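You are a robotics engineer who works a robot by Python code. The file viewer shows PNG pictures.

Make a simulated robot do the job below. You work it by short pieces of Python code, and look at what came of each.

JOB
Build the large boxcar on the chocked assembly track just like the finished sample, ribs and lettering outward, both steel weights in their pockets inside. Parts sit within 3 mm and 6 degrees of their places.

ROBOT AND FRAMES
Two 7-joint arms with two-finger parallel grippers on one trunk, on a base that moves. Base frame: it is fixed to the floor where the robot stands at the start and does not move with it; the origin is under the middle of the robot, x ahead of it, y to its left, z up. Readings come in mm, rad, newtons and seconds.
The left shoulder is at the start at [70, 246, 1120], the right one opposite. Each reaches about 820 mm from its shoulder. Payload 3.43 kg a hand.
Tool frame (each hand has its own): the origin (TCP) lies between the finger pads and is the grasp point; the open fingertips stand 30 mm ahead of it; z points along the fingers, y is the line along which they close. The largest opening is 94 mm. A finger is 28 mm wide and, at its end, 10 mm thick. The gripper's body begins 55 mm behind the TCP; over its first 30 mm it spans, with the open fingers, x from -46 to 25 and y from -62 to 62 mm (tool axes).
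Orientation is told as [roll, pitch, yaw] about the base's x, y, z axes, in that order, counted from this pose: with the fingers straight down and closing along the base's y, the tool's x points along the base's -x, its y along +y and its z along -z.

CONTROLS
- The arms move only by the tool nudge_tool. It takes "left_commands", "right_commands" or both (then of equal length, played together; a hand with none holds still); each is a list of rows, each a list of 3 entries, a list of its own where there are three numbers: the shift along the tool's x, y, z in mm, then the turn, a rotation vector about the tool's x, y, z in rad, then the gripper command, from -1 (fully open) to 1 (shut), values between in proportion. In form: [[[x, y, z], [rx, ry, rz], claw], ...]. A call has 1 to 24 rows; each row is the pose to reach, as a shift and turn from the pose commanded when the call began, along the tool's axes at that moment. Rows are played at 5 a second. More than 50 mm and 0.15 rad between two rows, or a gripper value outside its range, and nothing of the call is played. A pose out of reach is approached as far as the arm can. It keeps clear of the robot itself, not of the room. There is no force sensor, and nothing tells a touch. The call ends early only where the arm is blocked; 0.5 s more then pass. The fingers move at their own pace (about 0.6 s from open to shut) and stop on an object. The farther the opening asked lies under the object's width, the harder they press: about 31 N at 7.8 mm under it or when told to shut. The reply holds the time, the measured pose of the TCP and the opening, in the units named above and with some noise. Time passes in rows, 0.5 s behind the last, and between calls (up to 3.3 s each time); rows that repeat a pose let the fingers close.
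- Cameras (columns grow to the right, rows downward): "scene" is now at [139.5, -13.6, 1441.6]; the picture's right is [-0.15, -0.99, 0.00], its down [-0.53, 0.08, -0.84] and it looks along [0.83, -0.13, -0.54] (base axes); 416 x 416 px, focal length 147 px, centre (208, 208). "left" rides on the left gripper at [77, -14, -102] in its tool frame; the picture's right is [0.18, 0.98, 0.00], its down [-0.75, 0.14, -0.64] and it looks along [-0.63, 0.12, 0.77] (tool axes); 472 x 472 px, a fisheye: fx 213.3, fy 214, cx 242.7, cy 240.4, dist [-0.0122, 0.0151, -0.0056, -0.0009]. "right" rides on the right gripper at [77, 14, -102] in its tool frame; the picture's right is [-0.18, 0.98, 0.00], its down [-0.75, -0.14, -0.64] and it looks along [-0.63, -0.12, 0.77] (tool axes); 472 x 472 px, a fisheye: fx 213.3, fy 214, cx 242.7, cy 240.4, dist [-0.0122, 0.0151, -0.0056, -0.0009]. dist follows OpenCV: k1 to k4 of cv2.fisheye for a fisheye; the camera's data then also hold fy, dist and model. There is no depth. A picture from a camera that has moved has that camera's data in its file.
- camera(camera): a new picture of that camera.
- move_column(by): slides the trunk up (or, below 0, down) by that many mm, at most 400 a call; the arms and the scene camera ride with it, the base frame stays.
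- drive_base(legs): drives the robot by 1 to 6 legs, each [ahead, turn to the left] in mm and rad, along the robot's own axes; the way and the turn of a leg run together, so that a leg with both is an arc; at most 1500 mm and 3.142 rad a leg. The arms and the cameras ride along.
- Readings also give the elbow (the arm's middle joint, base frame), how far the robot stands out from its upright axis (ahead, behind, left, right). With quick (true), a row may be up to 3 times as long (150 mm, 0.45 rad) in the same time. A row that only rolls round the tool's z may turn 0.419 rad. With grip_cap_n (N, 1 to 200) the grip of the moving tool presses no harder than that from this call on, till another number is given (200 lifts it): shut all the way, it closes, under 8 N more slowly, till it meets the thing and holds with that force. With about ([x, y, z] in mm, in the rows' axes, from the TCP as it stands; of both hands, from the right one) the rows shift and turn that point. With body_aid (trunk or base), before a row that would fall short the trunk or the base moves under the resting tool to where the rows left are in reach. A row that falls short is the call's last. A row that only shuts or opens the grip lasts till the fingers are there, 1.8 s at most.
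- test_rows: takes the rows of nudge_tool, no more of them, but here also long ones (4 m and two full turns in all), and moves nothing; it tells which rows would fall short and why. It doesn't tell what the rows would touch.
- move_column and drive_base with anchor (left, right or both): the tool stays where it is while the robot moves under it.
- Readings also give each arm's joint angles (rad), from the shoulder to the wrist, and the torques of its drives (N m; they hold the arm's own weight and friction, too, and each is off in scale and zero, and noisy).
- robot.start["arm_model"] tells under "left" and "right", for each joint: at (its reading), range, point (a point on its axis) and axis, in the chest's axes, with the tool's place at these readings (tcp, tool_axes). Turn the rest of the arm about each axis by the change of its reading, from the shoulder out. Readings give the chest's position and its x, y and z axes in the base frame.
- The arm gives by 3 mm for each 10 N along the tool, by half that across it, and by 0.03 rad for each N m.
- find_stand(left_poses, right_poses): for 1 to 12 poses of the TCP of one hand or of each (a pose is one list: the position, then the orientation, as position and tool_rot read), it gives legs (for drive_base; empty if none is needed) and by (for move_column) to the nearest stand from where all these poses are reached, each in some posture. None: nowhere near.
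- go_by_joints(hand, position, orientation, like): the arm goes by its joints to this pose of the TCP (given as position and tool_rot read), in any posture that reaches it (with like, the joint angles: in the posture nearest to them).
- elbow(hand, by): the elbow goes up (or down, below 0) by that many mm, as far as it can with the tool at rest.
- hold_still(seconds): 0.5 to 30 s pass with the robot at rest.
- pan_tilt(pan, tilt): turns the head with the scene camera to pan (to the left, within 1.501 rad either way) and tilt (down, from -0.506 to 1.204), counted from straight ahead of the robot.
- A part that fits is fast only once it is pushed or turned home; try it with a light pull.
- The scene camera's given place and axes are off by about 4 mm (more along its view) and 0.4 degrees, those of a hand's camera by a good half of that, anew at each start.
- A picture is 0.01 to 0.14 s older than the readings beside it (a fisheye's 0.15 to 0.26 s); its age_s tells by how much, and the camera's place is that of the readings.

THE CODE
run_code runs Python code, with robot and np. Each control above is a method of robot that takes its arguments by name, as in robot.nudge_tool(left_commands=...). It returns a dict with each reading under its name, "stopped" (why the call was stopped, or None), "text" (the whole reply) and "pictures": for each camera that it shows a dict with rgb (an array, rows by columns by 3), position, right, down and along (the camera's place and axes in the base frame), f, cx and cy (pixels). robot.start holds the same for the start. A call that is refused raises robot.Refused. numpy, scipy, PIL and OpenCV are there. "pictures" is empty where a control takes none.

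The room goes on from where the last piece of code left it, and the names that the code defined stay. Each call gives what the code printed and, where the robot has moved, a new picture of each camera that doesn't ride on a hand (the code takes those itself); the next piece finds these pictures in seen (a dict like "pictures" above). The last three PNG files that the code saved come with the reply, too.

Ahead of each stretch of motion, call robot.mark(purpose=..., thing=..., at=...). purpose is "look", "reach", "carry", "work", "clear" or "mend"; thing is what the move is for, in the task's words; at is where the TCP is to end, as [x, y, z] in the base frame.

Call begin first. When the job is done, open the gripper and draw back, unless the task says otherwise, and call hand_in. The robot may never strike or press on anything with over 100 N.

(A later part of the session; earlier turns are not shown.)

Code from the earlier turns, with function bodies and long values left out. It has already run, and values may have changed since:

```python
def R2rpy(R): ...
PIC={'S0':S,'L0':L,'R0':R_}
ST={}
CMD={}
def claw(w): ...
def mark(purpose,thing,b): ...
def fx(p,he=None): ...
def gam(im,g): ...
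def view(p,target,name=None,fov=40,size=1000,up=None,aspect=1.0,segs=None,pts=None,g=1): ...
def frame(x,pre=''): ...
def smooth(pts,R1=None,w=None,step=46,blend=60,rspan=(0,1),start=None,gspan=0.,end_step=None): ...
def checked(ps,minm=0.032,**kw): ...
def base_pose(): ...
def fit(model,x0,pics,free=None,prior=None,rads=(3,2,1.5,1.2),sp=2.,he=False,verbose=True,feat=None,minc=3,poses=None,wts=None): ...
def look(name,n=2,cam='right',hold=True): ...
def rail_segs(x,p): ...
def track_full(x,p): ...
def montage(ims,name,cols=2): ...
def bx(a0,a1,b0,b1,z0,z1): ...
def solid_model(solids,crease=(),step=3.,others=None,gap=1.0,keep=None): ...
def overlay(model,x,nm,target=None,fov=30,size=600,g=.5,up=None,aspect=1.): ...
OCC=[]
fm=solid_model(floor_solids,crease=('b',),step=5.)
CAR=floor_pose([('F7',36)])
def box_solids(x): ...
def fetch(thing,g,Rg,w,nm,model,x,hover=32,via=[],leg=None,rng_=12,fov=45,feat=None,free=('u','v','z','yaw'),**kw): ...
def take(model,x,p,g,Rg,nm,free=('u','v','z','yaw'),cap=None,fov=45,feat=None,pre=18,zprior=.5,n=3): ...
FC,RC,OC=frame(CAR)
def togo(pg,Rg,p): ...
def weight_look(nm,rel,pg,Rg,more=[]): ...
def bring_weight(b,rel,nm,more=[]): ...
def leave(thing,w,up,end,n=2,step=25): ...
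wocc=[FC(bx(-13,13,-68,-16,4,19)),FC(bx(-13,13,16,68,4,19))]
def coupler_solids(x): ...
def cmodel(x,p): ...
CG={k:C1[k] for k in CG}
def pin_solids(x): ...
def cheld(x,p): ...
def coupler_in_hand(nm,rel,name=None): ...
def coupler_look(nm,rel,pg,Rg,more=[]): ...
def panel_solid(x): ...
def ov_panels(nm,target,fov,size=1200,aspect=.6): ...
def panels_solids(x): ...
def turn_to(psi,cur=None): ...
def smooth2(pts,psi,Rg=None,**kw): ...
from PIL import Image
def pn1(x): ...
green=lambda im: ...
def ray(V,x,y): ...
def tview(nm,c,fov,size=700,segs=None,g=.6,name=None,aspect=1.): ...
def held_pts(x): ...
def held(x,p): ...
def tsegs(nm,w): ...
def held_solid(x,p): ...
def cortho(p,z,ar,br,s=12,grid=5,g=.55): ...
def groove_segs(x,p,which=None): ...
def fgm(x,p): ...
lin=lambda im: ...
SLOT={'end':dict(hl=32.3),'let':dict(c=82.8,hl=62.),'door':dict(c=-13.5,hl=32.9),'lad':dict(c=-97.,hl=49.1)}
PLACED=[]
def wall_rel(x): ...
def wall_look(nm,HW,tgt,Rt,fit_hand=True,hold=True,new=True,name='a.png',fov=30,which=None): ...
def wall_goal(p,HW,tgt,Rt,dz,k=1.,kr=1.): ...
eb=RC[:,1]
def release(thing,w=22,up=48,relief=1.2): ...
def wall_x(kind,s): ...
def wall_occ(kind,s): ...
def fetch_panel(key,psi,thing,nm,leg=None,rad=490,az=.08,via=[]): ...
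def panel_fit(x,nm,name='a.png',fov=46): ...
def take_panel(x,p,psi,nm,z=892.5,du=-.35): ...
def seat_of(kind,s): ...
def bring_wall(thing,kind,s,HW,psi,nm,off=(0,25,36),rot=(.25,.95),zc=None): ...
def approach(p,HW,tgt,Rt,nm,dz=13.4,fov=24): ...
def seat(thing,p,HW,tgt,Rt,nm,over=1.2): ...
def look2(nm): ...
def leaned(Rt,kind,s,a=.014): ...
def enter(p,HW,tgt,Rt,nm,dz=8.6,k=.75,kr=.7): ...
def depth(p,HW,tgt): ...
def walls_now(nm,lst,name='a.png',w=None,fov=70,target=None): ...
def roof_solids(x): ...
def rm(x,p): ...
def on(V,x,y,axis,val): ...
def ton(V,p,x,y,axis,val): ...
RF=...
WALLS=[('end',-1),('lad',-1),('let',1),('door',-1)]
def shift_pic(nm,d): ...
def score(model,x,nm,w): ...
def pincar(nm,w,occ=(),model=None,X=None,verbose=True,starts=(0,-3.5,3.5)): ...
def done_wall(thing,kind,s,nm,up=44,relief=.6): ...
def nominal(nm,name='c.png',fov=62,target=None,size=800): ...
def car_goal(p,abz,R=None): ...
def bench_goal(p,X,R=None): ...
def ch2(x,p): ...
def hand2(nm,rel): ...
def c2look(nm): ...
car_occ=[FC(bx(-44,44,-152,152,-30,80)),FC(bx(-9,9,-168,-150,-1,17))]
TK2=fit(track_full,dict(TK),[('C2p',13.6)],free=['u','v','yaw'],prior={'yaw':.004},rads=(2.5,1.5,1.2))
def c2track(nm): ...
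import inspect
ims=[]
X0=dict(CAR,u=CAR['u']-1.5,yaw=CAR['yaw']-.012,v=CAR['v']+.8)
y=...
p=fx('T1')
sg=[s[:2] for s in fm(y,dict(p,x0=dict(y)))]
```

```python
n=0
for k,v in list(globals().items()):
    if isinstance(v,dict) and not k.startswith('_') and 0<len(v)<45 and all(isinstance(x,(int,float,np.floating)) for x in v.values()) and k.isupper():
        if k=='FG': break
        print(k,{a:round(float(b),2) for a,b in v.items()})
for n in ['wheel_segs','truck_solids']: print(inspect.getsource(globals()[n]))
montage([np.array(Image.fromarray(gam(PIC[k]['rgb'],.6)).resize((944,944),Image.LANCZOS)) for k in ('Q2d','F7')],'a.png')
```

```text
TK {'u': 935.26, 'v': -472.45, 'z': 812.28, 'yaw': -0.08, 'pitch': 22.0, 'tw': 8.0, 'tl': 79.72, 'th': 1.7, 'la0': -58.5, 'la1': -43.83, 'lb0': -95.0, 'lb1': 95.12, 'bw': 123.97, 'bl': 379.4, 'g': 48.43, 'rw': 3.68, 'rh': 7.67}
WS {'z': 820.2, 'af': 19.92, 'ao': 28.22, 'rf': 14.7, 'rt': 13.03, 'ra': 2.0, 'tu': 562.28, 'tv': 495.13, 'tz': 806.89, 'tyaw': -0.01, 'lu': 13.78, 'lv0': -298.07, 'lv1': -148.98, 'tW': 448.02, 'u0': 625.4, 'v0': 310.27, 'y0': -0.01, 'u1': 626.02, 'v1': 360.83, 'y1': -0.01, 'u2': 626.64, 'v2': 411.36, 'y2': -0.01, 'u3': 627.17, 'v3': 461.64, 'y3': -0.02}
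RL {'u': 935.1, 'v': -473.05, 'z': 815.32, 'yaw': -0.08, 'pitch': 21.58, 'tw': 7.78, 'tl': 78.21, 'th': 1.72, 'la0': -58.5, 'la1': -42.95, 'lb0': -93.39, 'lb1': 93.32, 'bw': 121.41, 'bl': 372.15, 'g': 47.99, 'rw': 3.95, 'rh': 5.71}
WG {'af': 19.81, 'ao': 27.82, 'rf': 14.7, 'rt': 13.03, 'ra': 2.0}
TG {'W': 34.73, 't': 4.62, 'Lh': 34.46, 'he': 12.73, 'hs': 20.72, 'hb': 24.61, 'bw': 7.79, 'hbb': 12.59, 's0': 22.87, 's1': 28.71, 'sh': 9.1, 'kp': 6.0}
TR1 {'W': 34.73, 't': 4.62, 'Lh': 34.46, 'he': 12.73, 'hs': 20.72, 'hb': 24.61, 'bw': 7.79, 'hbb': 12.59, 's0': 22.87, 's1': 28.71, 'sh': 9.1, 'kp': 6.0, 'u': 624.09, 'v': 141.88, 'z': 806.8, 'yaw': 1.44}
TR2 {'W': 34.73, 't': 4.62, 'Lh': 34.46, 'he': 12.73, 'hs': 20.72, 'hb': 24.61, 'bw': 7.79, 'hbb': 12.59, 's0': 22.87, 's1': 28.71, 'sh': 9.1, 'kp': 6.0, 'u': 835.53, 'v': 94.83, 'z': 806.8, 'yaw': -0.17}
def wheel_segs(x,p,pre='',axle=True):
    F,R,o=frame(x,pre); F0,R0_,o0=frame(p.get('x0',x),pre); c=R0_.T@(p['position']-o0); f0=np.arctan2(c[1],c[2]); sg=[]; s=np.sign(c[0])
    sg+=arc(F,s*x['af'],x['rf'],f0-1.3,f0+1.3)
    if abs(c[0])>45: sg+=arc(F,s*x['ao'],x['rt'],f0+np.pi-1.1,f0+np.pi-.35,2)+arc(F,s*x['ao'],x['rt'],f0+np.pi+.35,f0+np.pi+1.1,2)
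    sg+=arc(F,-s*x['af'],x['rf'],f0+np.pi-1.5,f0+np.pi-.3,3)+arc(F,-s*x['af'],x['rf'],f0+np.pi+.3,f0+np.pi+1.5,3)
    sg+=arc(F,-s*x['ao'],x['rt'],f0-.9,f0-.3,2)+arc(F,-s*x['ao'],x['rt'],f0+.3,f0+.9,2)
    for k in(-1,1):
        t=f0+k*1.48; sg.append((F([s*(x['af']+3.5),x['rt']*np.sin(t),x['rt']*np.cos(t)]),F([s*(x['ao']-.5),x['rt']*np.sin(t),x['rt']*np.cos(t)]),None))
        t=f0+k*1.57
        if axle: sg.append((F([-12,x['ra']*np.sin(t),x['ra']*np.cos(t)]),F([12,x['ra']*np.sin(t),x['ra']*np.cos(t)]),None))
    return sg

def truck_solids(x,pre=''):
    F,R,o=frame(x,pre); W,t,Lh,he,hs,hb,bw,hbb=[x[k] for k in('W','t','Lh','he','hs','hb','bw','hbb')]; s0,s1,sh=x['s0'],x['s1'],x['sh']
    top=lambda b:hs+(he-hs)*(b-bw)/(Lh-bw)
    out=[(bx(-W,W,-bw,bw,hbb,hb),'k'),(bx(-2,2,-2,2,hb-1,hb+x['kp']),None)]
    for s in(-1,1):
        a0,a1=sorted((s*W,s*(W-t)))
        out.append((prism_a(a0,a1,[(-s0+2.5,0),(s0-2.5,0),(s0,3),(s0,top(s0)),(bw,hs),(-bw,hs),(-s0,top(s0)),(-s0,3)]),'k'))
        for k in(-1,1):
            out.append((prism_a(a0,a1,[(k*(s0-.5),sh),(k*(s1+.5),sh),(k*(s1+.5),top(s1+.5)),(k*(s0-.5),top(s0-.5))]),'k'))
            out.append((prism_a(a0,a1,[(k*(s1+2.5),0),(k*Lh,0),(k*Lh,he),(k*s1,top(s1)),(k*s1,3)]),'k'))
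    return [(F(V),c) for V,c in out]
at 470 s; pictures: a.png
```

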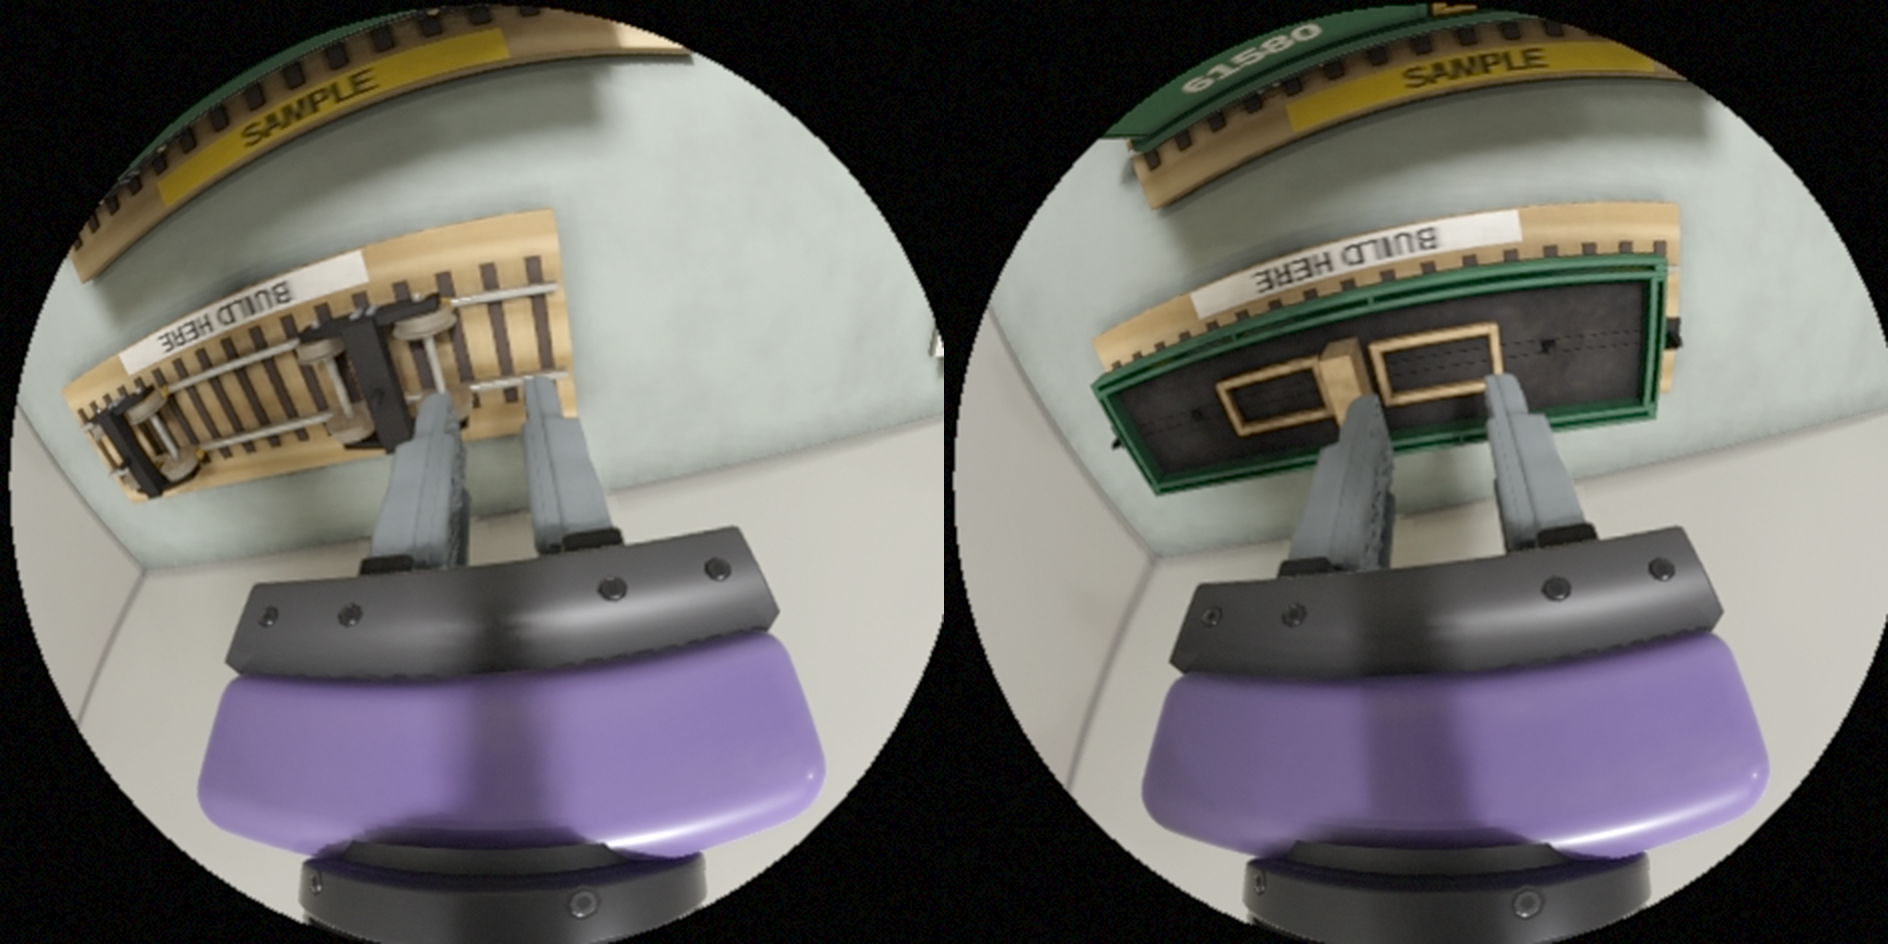

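```python
OCC[:]=wocc+PLACED
CARn=fit(fm,dict(X0),[('T1',26.2)],free=['u','v','yaw'],rads=(2.5,1.5,1.2),sp=2.); OCC.clear()
def nominal2(nm,X,name='c.png',fov=62,target=None,size=800,g=.5):
    p=fx(nm); F=frame(X)[0]; sg=[]
    for k,s in WALLS:
        hb=SLOT[k]['hl']-.7
        if k=='end': c_=[F([a,s*147.3+b,78.3]) for a,b in((-hb,-1.5),(-hb,1.5),(hb,1.5),(hb,-1.5))]
        else: c_=[F([s*38.25+a,-s*SLOT[k]['c']+b,78.3]) for a,b in((-1.5,-hb),(1.5,-hb),(1.5,hb),(-1.5,hb))]
        sg+=[(c_[i],c_[(i+1)%4]) for i in range(4)]
    Vs=[view(p,target,None,fov,size,up=-p['Rt'][:,0],g=g,segs=sg),view(p,target,None,fov,size,up=-p['Rt'][:,0],g=g)]
    montage(Vs,name); return Vs[1]
V=nominal2('T1',CARn,target=FC([-3,-135,78]),fov=40,size=900)
Fn,Rn,On=frame(CARn)
xc=dict(CG,**dict(zip('uvz',Fn([0,-160,3]))),yaw=CARn['yaw']+np.pi)
OCC[:]=[]
yc=fit(cmodel,xc,[('T1',26.2)],free=['u','v','z','yaw'],prior={'z':3},rads=(2,1.5,1.2),sp=1.5)
print('coupler in car',Rn.T@(np.array([yc[k] for k in 'uvz'])-On),yc['yaw']-CARn['yaw']-np.pi)
montage([overlay(cmodel,yc,'T1',fov=16,size=600,up=-fx('T1')['Rt'][:,0],target=Fn([0,-168,8])),view(fx('T1'),Fn([0,-168,8]),None,16,600,up=-fx('T1')['Rt'][:,0],g=.45)],'a.png')
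```

```text
u=933.54(0.38) v=-472.38(0.16) yaw=-0.1053(0.0029)
  n [101] med|r| [0.21]
u=916.54(0.26) v=-631.76(0.31) z=854.64(1.84) yaw=3.0016(0.0142)
  n [67] med|r| [0.19]
coupler in car [  -0.14 -160.28    2.98] -0.034701752025433574
at 470 s; pictures: c.png, a.png
```

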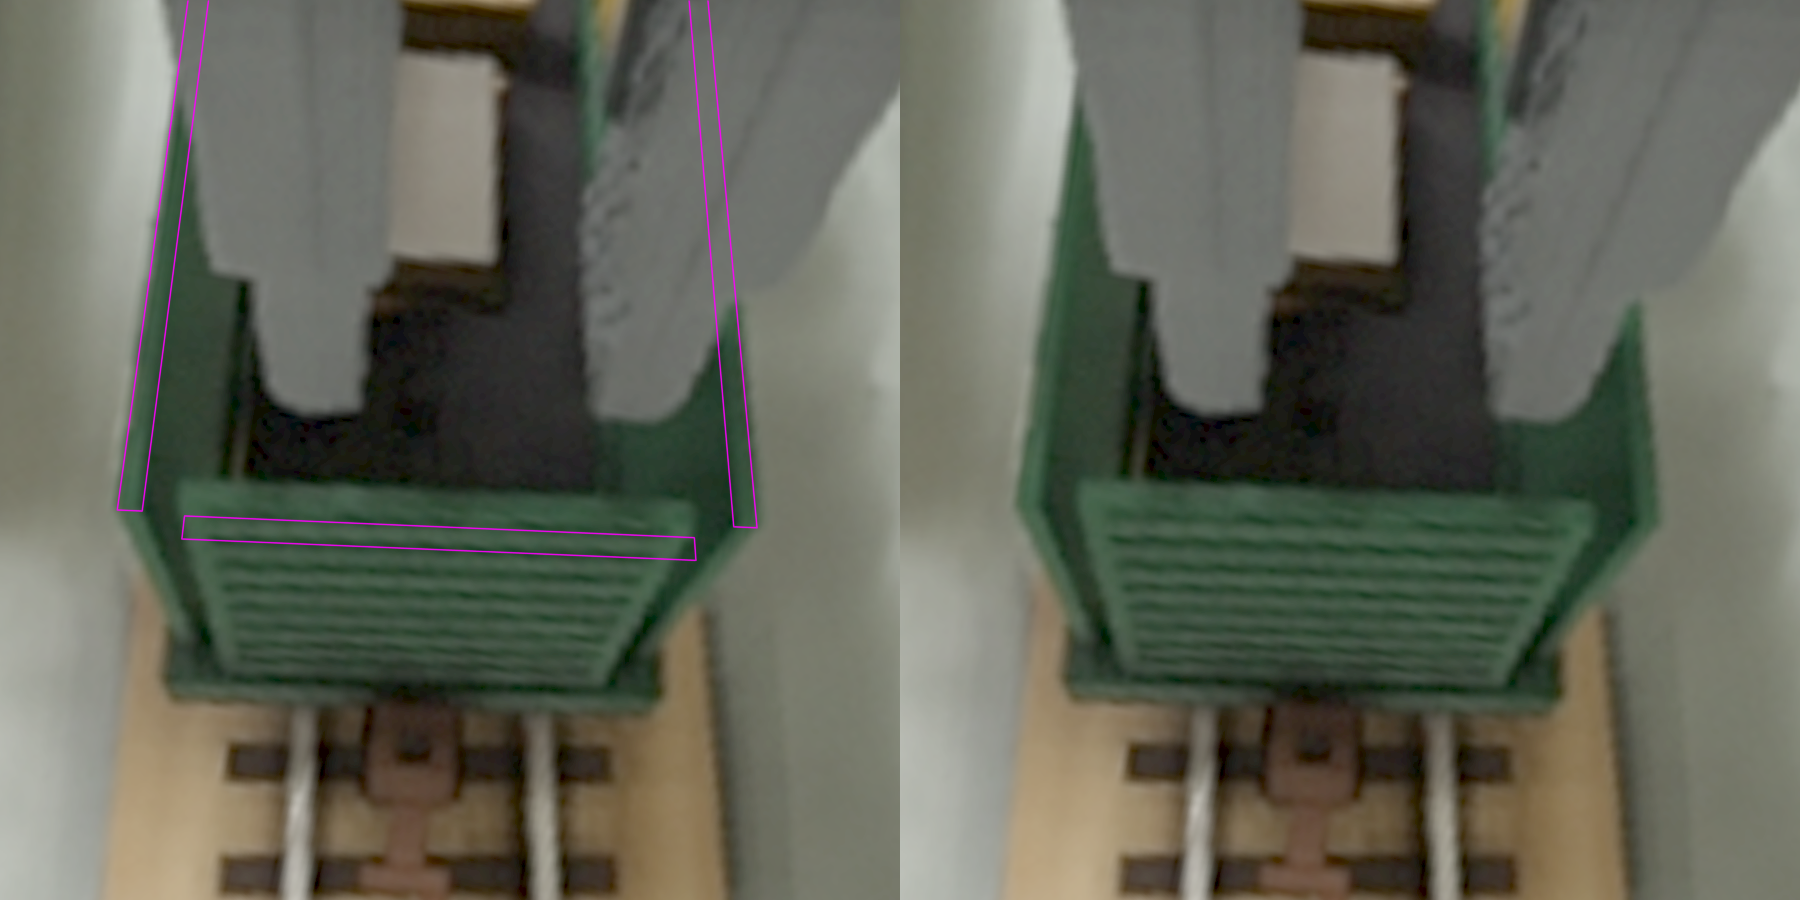

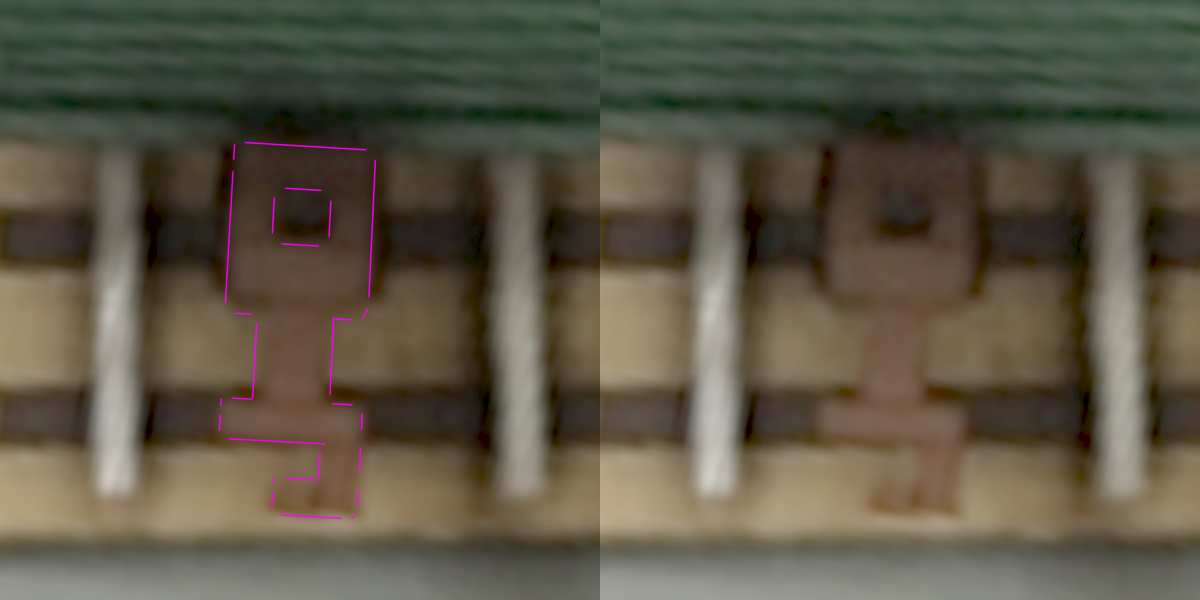

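```python
p=fx('T1')
def goal_in(X,p,abz):
    return CMD['p']+(frame(X)[0](abz)-p['pt'])*1.
# work from the command frame: the lag of the last move is not a fixed offset
off=.5*(CMD['p']-p['pt'])
g1=Fn([1.5,-124,97])+off; g2=Fn([1.5,-132.6,97])+off
mark('work','end wall',g2)
ps=smooth([g1],step=14)+smooth([g2],step=4.5,start=(g1,CMD['R'],CMD['g']))
checked(ps)
p=look('T2')
OCC[:]=car_occ+PLACED
y=fit(track_full,dict(TK2),[('T2',26.2)],free=['u','v','z'],prior={'z':.7},rads=(2.5,1.5,1.2)); OCC.clear()
d=np.array([TK2[k]-y[k] for k in 'uvz']); print(d); shift_pic('T2',d); p=fx('T2'); print(Rn.T@(p['pt']-On))
V=nominal2('T2',CARn,target=FC([-3,-150,78]),fov=50,size=900)
```

```text
t 470.8 tcp [ 923.51 -603.44  947.7 ] err [ 1.84  1.59 -0.61] rot err(mrad) [ 3.17 -0.43 10.48] open 26.2 q [ 1.05  2.37  0.55  0.96  0.13 -1.16 -1.73] chest [ 218.22 -324.84 1220.2 ]
T2 tcp [ 923.35 -603.62  948.58] rpy [  -2.06   -0.35 1482.75] off cmd [1.68 1.41 0.27] [3.79 2.46 9.22] blend [ 0.25  0.19 -0.28] w 26.2
u=935.86(0.11) v=-470.76(0.31) z=811.69(0.42)
  n [106] med|r| [0.16]
[-1.69 -0.95  0.59]
[   2.09 -132.71   97.51]
at 471 s; pictures: scene, c.png
```

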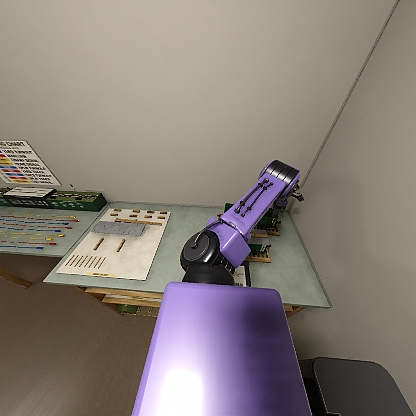

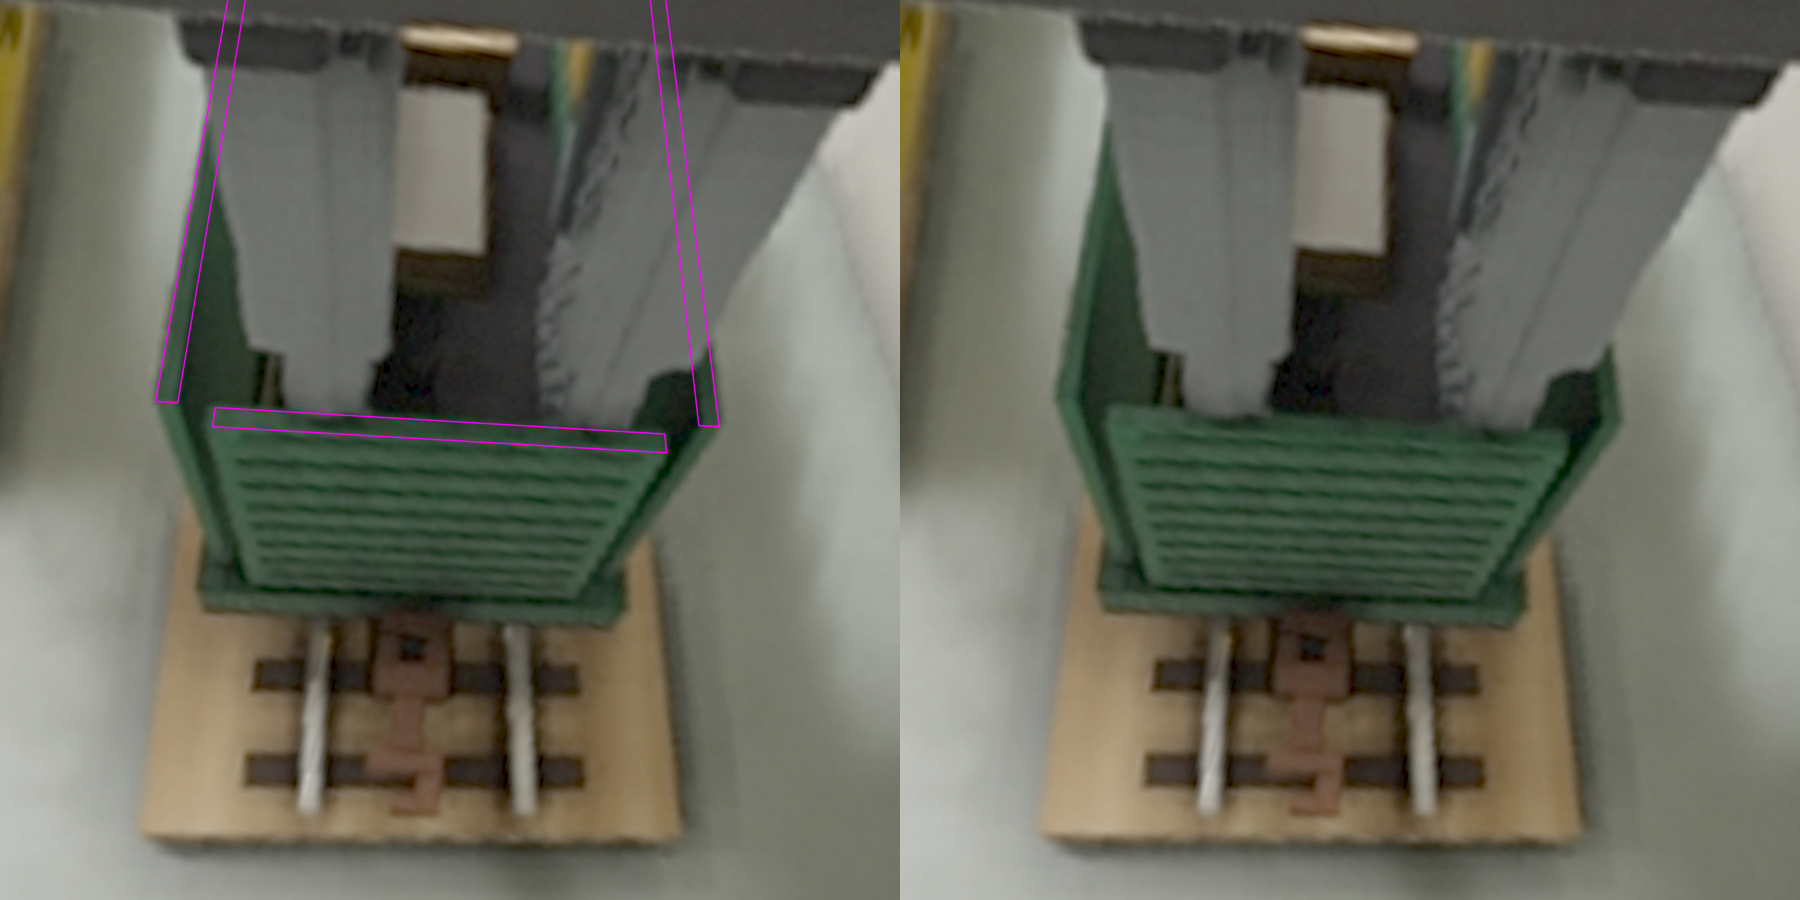

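```python
p=fx('T2'); off=CMD['p']-p['pt']; print(off)
a0=CMD['p']-1.2*eb
g=FC([0,-173,58])+off*[1,.6,1]
pts=[Fn([2,-129,108])+off,Fn([2,-131,128])+off,FC([0,-174,128])+off,g]
ps=[(a0,CMD['R'],CMD['g'])]; ps+=smooth(pts,step=24,blend=9,w=31,gspan=.4,start=ps[0],end_step=14)
for q in ps: print(RC.T@(q[0]-off-OC),round(q[2],2))
mark('mend','boxcar',g); checked(ps)
p=look('T3')
def tpin(nm,w):
    OCC[:]=car_occ+PLACED
    y=fit(track_full,dict(TK2),[(nm,w)],free=['u','v','z'],prior={'z':.7},rads=(2.5,1.5,1.2)); OCC.clear()
    d=np.array([TK2[k]-y[k] for k in 'uvz']); shift_pic(nm,d); p=fx(nm); print('shift',d,'tcp in CAR',RC.T@(p['pt']-OC)); p['name']=nm; return p
p=tpin('T3',31)
sg=[s[:2] for s in fm(CARn,dict(p,x0=dict(CARn)))]+[s[:2]+((0,255,255),) for s in rail_segs(TK2,dict(p,x0=dict(TK2)))]
montage([view(p,FC([0,-160,8]),None,48,800,up=-p['Rt'][:,0],g=.45,segs=sg),view(p,FC([0,-160,8]),None,48,800,up=-p['Rt'][:,0],g=.45)],'a.png')
```

```text
[ 0.01 -0.46 -0.86]
[  -1.62 -133.78   97.51] 0.45
[  -1.68 -130.21  120.58] 0.45
[  -0.93 -150.33  128.  ] 0.45
[  -0.04 -172.83  124.17] 0.34
[  -0.01 -173.53  100.43] 0.34
[  -0.01 -173.13   76.53] 0.34
[  -0.02 -172.82   58.  ] 0.34
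t 473.5 tcp [ 919.3  -644.67  908.7 ] err [-0.3   0.57 -0.1 ] rot err(mrad) [ 3.17 -0.43  8.48] open 31.5 q [ 1.38  2.36  0.37  0.64  0.09 -1.27 -1.76] chest [ 217.97 -324.58 1220.2 ]
T3 tcp [ 919.6  -644.78  908.53] rpy [  -4.31    1.22 1479.33] off cmd [ 0.    0.46 -0.27] [2.01 0.37 5.8 ] blend [-0.27 -0.09  0.87] w 31.5
u=934.84(0.11) v=-471.95(0.25) z=812.02(0.37)
  n [91] med|r| [0.12]
shift [-0.67  0.23  0.26] tcp in CAR [  -0.7  -172.64   57.13]
at 474 s; pictures: scene, a.png
```

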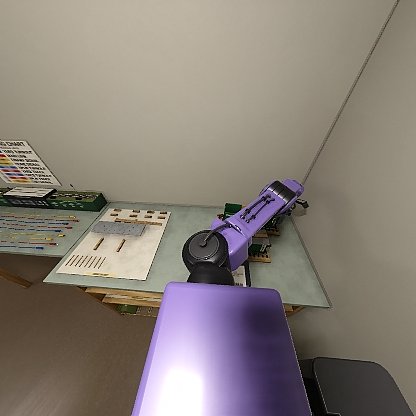

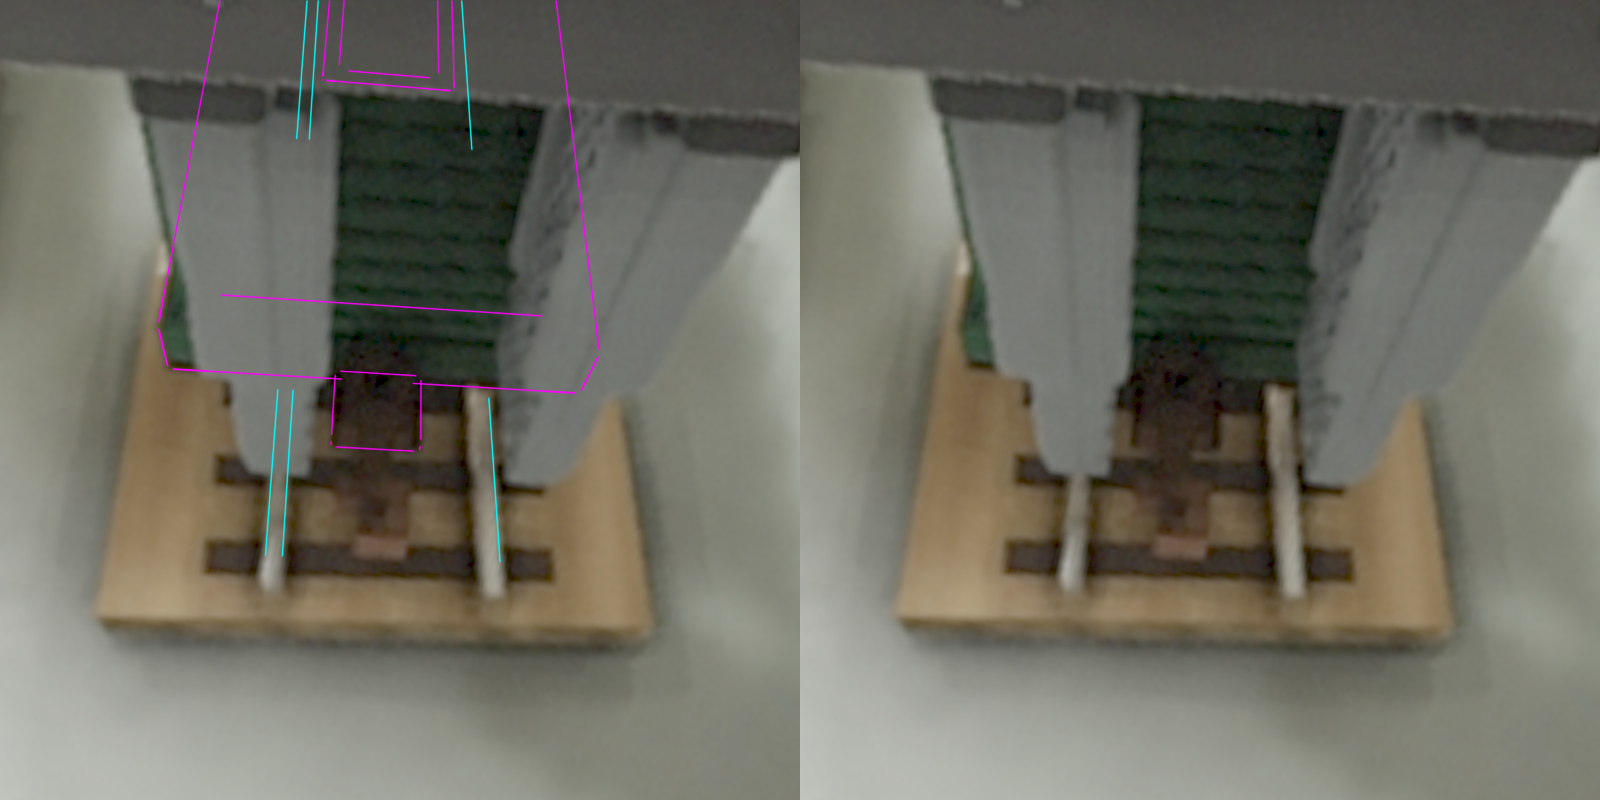

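```python
g,_=car_goal(p,[0.1,-172.6,36.5])
mark('mend','boxcar',g)
ps=smooth([g],step=12); R_=CMD['R']
ps+=[(g,R_,claw(w)) for w in (31,24,19.5,15.2,15.2)]
checked(ps)
p=look('T4'); p=tpin('T4',p['w']); print(ST['right_joint torques'])
sg=[s[:2] for s in fm(CAR,dict(p,x0=dict(CAR)))]+[s[:2]+((0,255,255),) for s in rail_segs(TK2,dict(p,x0=dict(TK2)))]
montage([view(p,FC([0,-160,8]),None,48,800,up=-p['Rt'][:,0],g=.45,segs=sg),view(p,FC([0,-160,8]),None,48,800,up=-p['Rt'][:,0],g=.45)],'a.png')
```

```text
t 476.0 tcp [ 921.47 -643.69  887.6 ] err [ 1.07  1.59 -0.57] rot err(mrad) [ 1.18 -0.25  8.48] open 15.6 q [ 1.5   2.35  0.32  0.55  0.06 -1.28 -1.75] chest [ 218.2  -324.75 1220.2 ]
T4 tcp [ 921.18 -644.25  888.27] rpy [  -2.99    1.3  1481.82] off cmd [0.78 1.02 0.1 ] [2.06 1.69 8.29] blend [ 0.2   0.45 -0.07] w 15.6
u=934.94(0.10) v=-470.96(0.25) z=812.11(0.32)
  n [96] med|r| [0.14]
shift [-0.77 -0.76  0.17] tcp in CAR [   0.82 -172.96   36.77]
[-10.97, 2.16, 0.78, -4.57, 0.06, -0.04, 0.01]
at 477 s; pictures: scene, a.png
```

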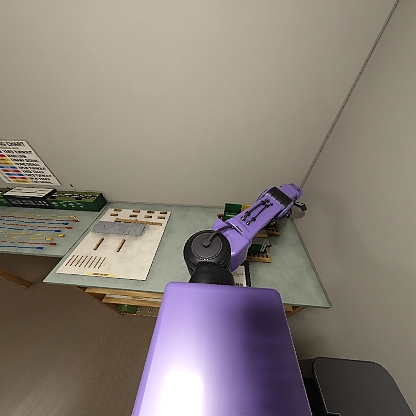

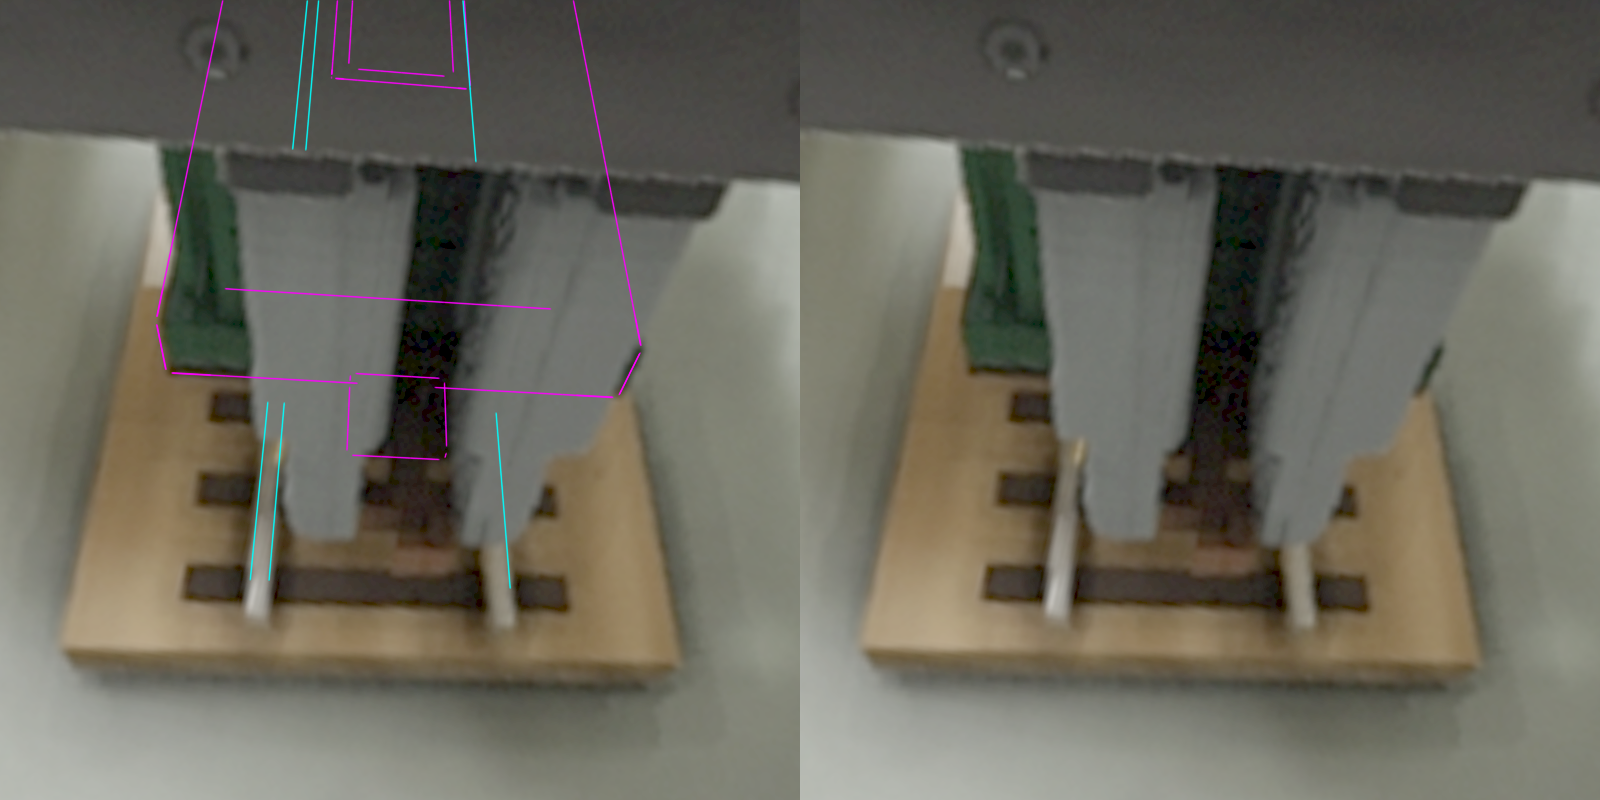

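```python
print(base_pose(), ST['trunk travel left (down, up)'], ST['stands out'])
```

```text
(np.float64(218.20099317301174), np.float64(-324.74601857191607), np.float64(1.5677997195534334)) [-799.0, 41.0] [599.0, 420.0, 434.0, 755.0]
at 477 s; pictures: none, as the robot has not moved
```

```python
ims=[]
for nm in ['E1','N1a','N2a','C2c','C2a','E2a']:
    p=fx(nm); print(nm,p['pt'],R2rpy(p['Rt']),p['position'])
    ims.append(np.array(Image.fromarray(gam(PIC[nm]['rgb'],.7)).resize((620,620),Image.LANCZOS)))
montage(ims,'a.png',cols=3)
```

```text
E1 [950.5   91.34 932.82] [-0.01  0.   -1.59] [ 964.33  168.74 1032.17]
N1a [951.79 414.02 933.83] [-0.    0.    1.56] [ 938.25  336.43 1033.06]
N2a [996.17 413.48 935.88] [ 0.   -0.   -1.57] [1008.06  491.77 1034.78]
C2c [920.95  -3.05 976.49] [0.  0.  1.5] [ 903.15  -79.97 1075.58]
C2a [984.75 371.47 865.8 ] [-0.   -0.01  1.61] [975.43 292.43 964.37]
E2a [994.71  84.01 935.1 ] [ 0.01 -0.    1.56] [ 982.7     5.67 1033.95]
at 477 s; pictures: a.png
```

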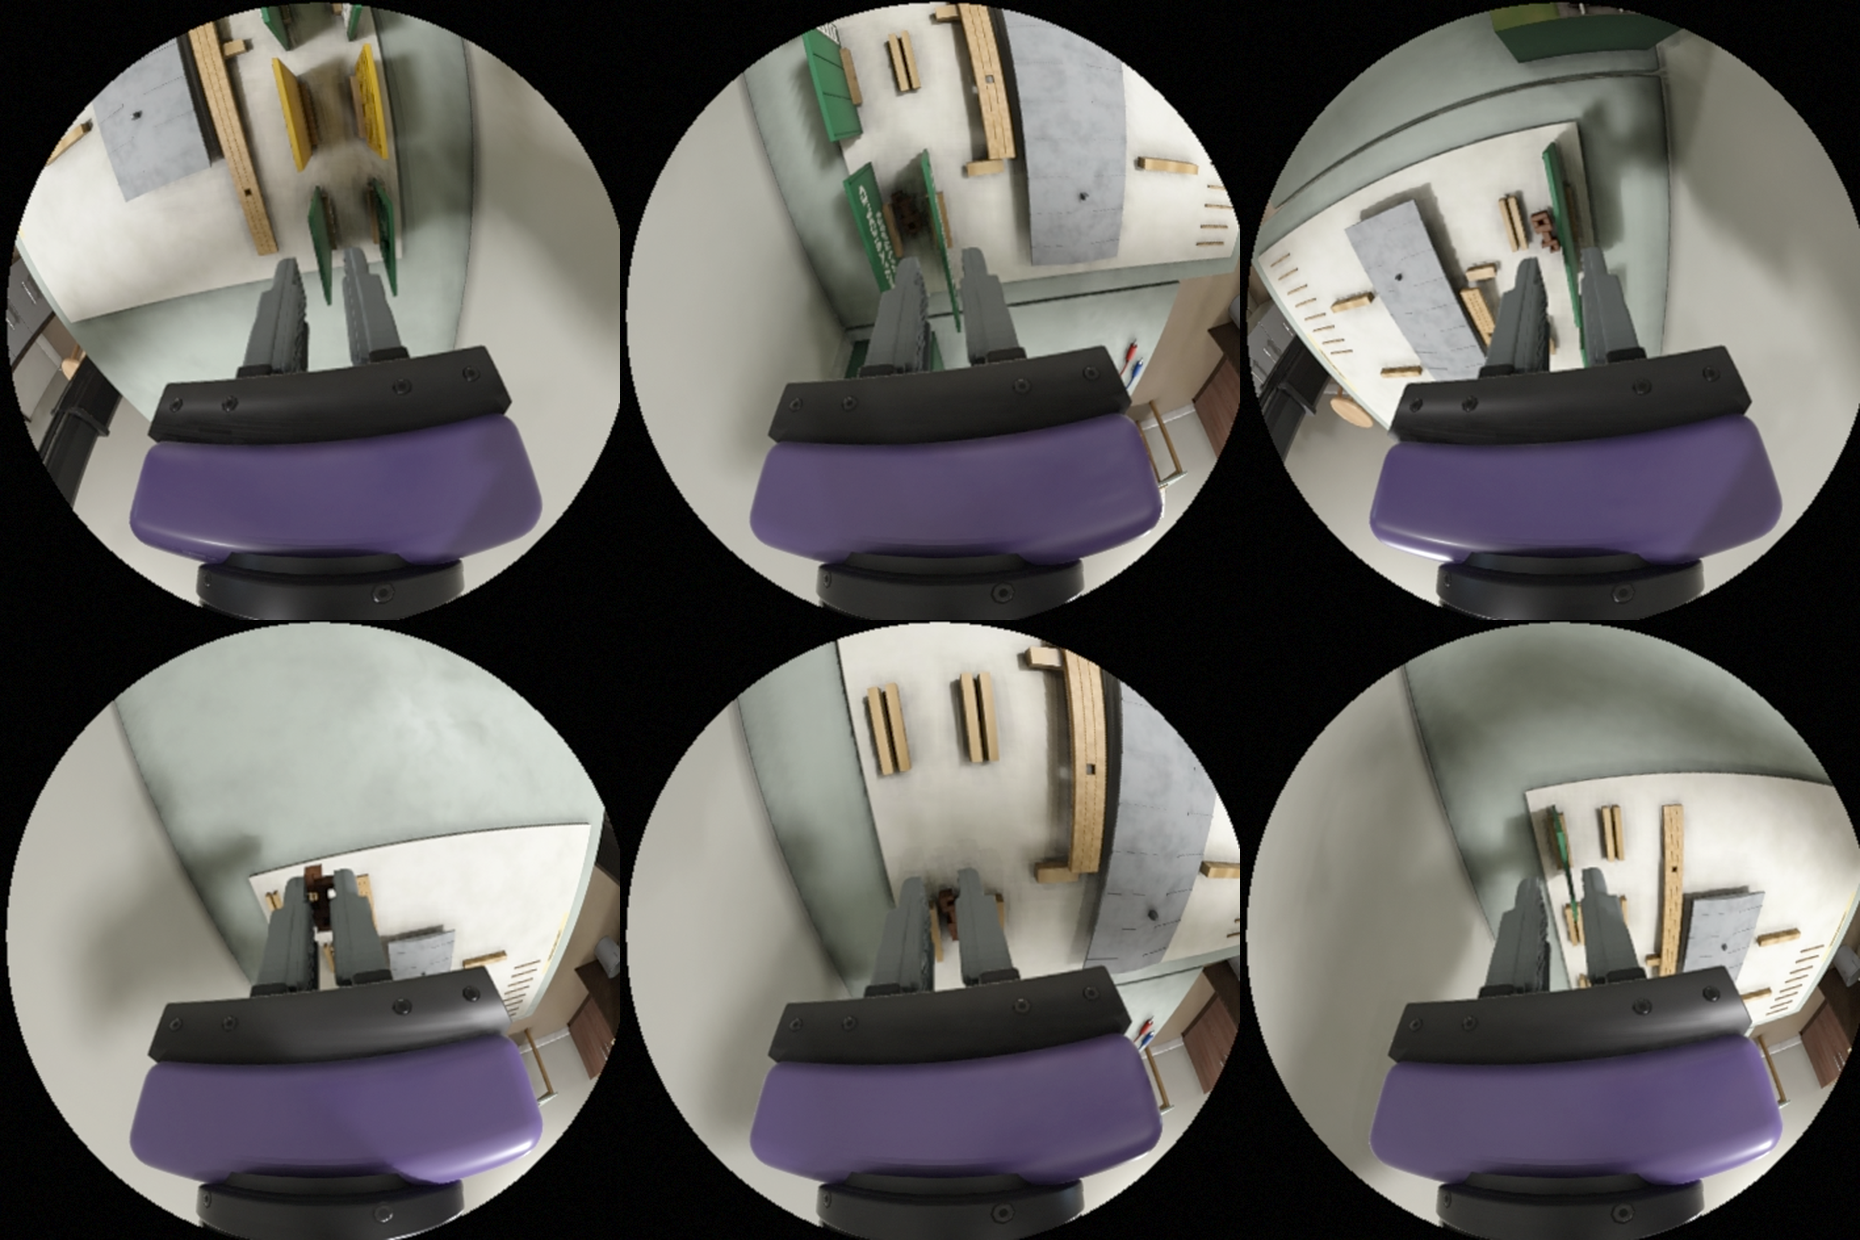

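```python
def walk_solids(x):
    F,R,o=frame(x); return [(F(bx(-x['kw'],x['kw'],-x['kl'],x['kl'],0,x['kt'])),'w')]
wk0=solid_model(walk_solids,step=5.)
def wkm(x,p):
    sg=wk0(x,p); F=frame(x)[0]; h=x['ho']; z=x['kt']
    for c in(-x['hc'],x['hc']):
        for s in(-1,1): sg=sg+[(F([s*h,c-h+.8,z]),F([s*h,c+h-.8,z])),(F([-h+.8,c+s*h,z]),F([h-.8,c+s*h,z]))]
    return sg
WK=dict(u=908.,v=225.,z=819.,yaw=0.,rx=.08,ry=0.,kw=9.3,kl=150.8,kt=4.5,ho=2.8,hc=93.)
ims=[]
for nm,t in [('E1',(908,150,815)),('E2a',(908,130,815)),('N1a',(908,340,828)),('C2a',(908,330,828)),('D1a',(908,260,822)),('D2a',(908,260,822))]:
    p=fx(nm); print(nm,p['position'],R2rpy(p['Rt'])[2]); ims.append(overlay(wkm,WK,nm,target=t,fov=62,size=620,up=[0,1,0],g=.8))
montage(ims,'a.png',cols=3)
```

```text
E1 [ 964.33  168.74 1032.17] -1.5854623887058574
E2a [ 982.7     5.67 1033.95] 1.5606804829678063
N1a [ 938.25  336.43 1033.06] 1.5551279680421701
C2a [975.43 292.43 964.37] 1.6078882706405726
D1a [ 961.38  257.04 1034.04] -1.5784956259303673
D2a [ 979.91   99.33 1032.01] 1.562552566589496
at 477 s; pictures: a.png
```

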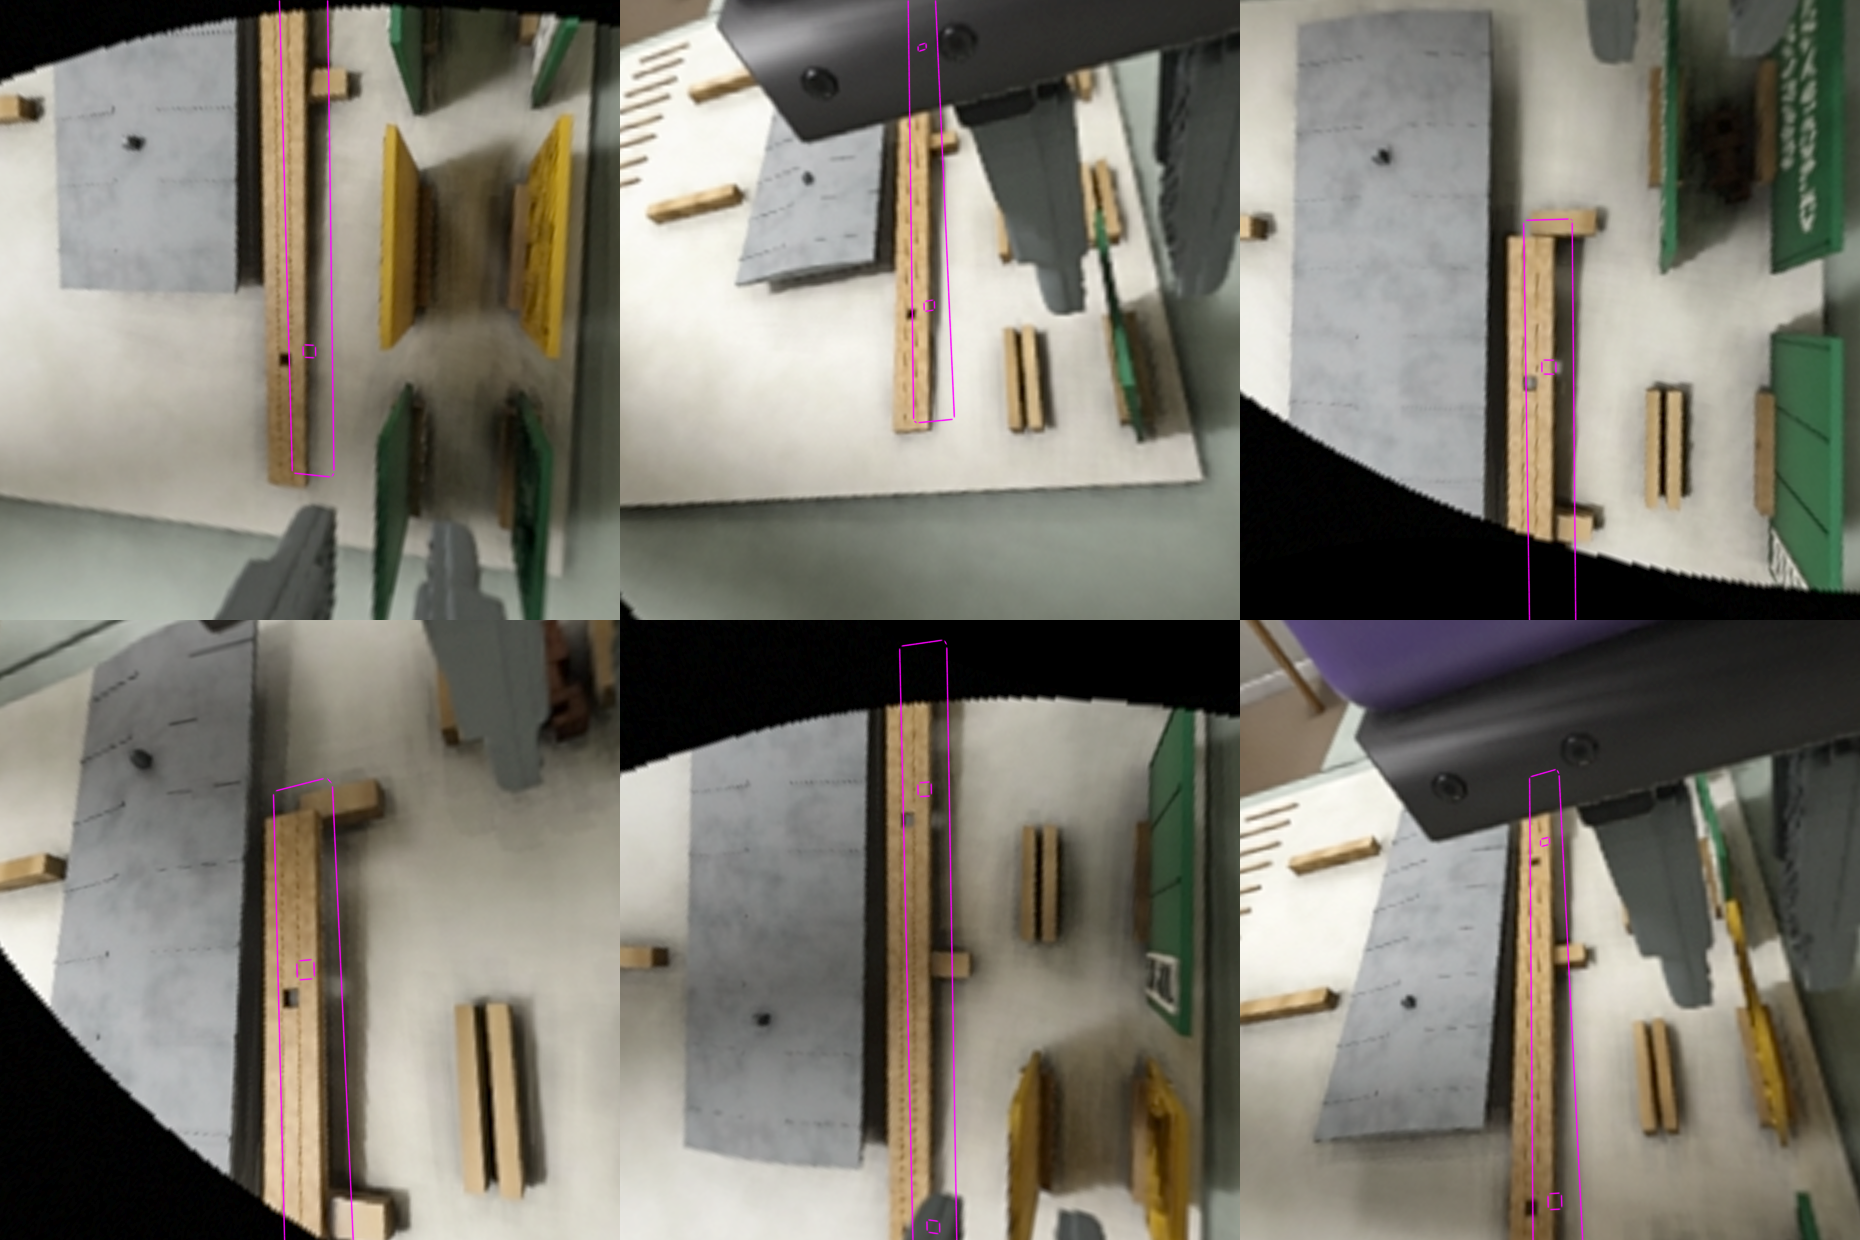

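```python
WK.update(u=899.,v=218.,yaw=-.008)
def both(x,p):
    xr=dict(RF,u=x['Ru'],v=x['Rv'],z=x['Rz'],yaw=x['Ryaw']); q=dict(p); 
    if 'x0' in p: x0=p['x0']; q['x0']=dict(RF,u=x0['Ru'],v=x0['Rv'],z=x0['Rz'],yaw=x0['Ryaw'])
    return wkm(x,p)+rm(xr,q)
XB=dict(WK,Ru=RF['u'],Rv=RF['v'],Rz=RF['z'],Ryaw=RF['yaw'])
pics=[(n,22) for n in ['E1','E2a','N1a','C2a','D1a','D2a','L1a','L2a','N2a']]
OCC.clear()
XB=fit(both,XB,pics,free=['u','v','z','yaw','rx','kw','kl','hc'],rads=(3,2,1.5,1.2),sp=4.,poses=(2.,.004),prior={'kl':3})
dp=fit.dp.copy()
ims=[]
for nm,t in [('E1',(908,150,815)),('E2a',(908,130,815)),('N1a',(908,340,828)),('C2a',(908,330,828)),('D1a',(908,260,822)),('D2a',(908,260,822))]:
    ims.append(overlay(both,XB,nm,target=t,fov=56,size=620,up=[0,1,0],g=.8))
montage(ims,'a.png',cols=3)
```

```text
u=897.83(0.27) v=219.43(0.31) z=814.95(0.70) yaw=-0.0165(0.0020) rx=0.0677(0.0047) kw=8.37(0.05) kl=151.28(0.35) hc=91.27(0.42)
  n [139, 125, 148, 119, 180, 205, 170, 220, 111] med|r| [0.1, 0.15, 0.17, 0.16, 0.09, 0.13, 0.09, 0.13, 0.08]
[[ 0.23  1.24 -1.62 -0.02 -1.22 -1.1 ]
 [ 0.1  -1.87  0.16 -1.15 -0.02  1.95]
 [ 0.47  0.5   0.12  1.78  0.61 -0.71]
 [ 0.8   0.17  0.88  0.4  -1.05  1.29]
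 [ 0.59  0.25 -0.75  1.    0.26 -0.03]
 [ 0.23 -1.89  0.01 -0.48  0.21  1.6 ]
 [-0.09  1.8  -0.16 -0.26 -0.56 -1.08]
 [-0.33 -0.9   0.07  0.63 -0.83  2.63]
 [ 0.65  2.1   0.22  0.75  0.3  -2.  ]]
at 477 s; pictures: a.png
```

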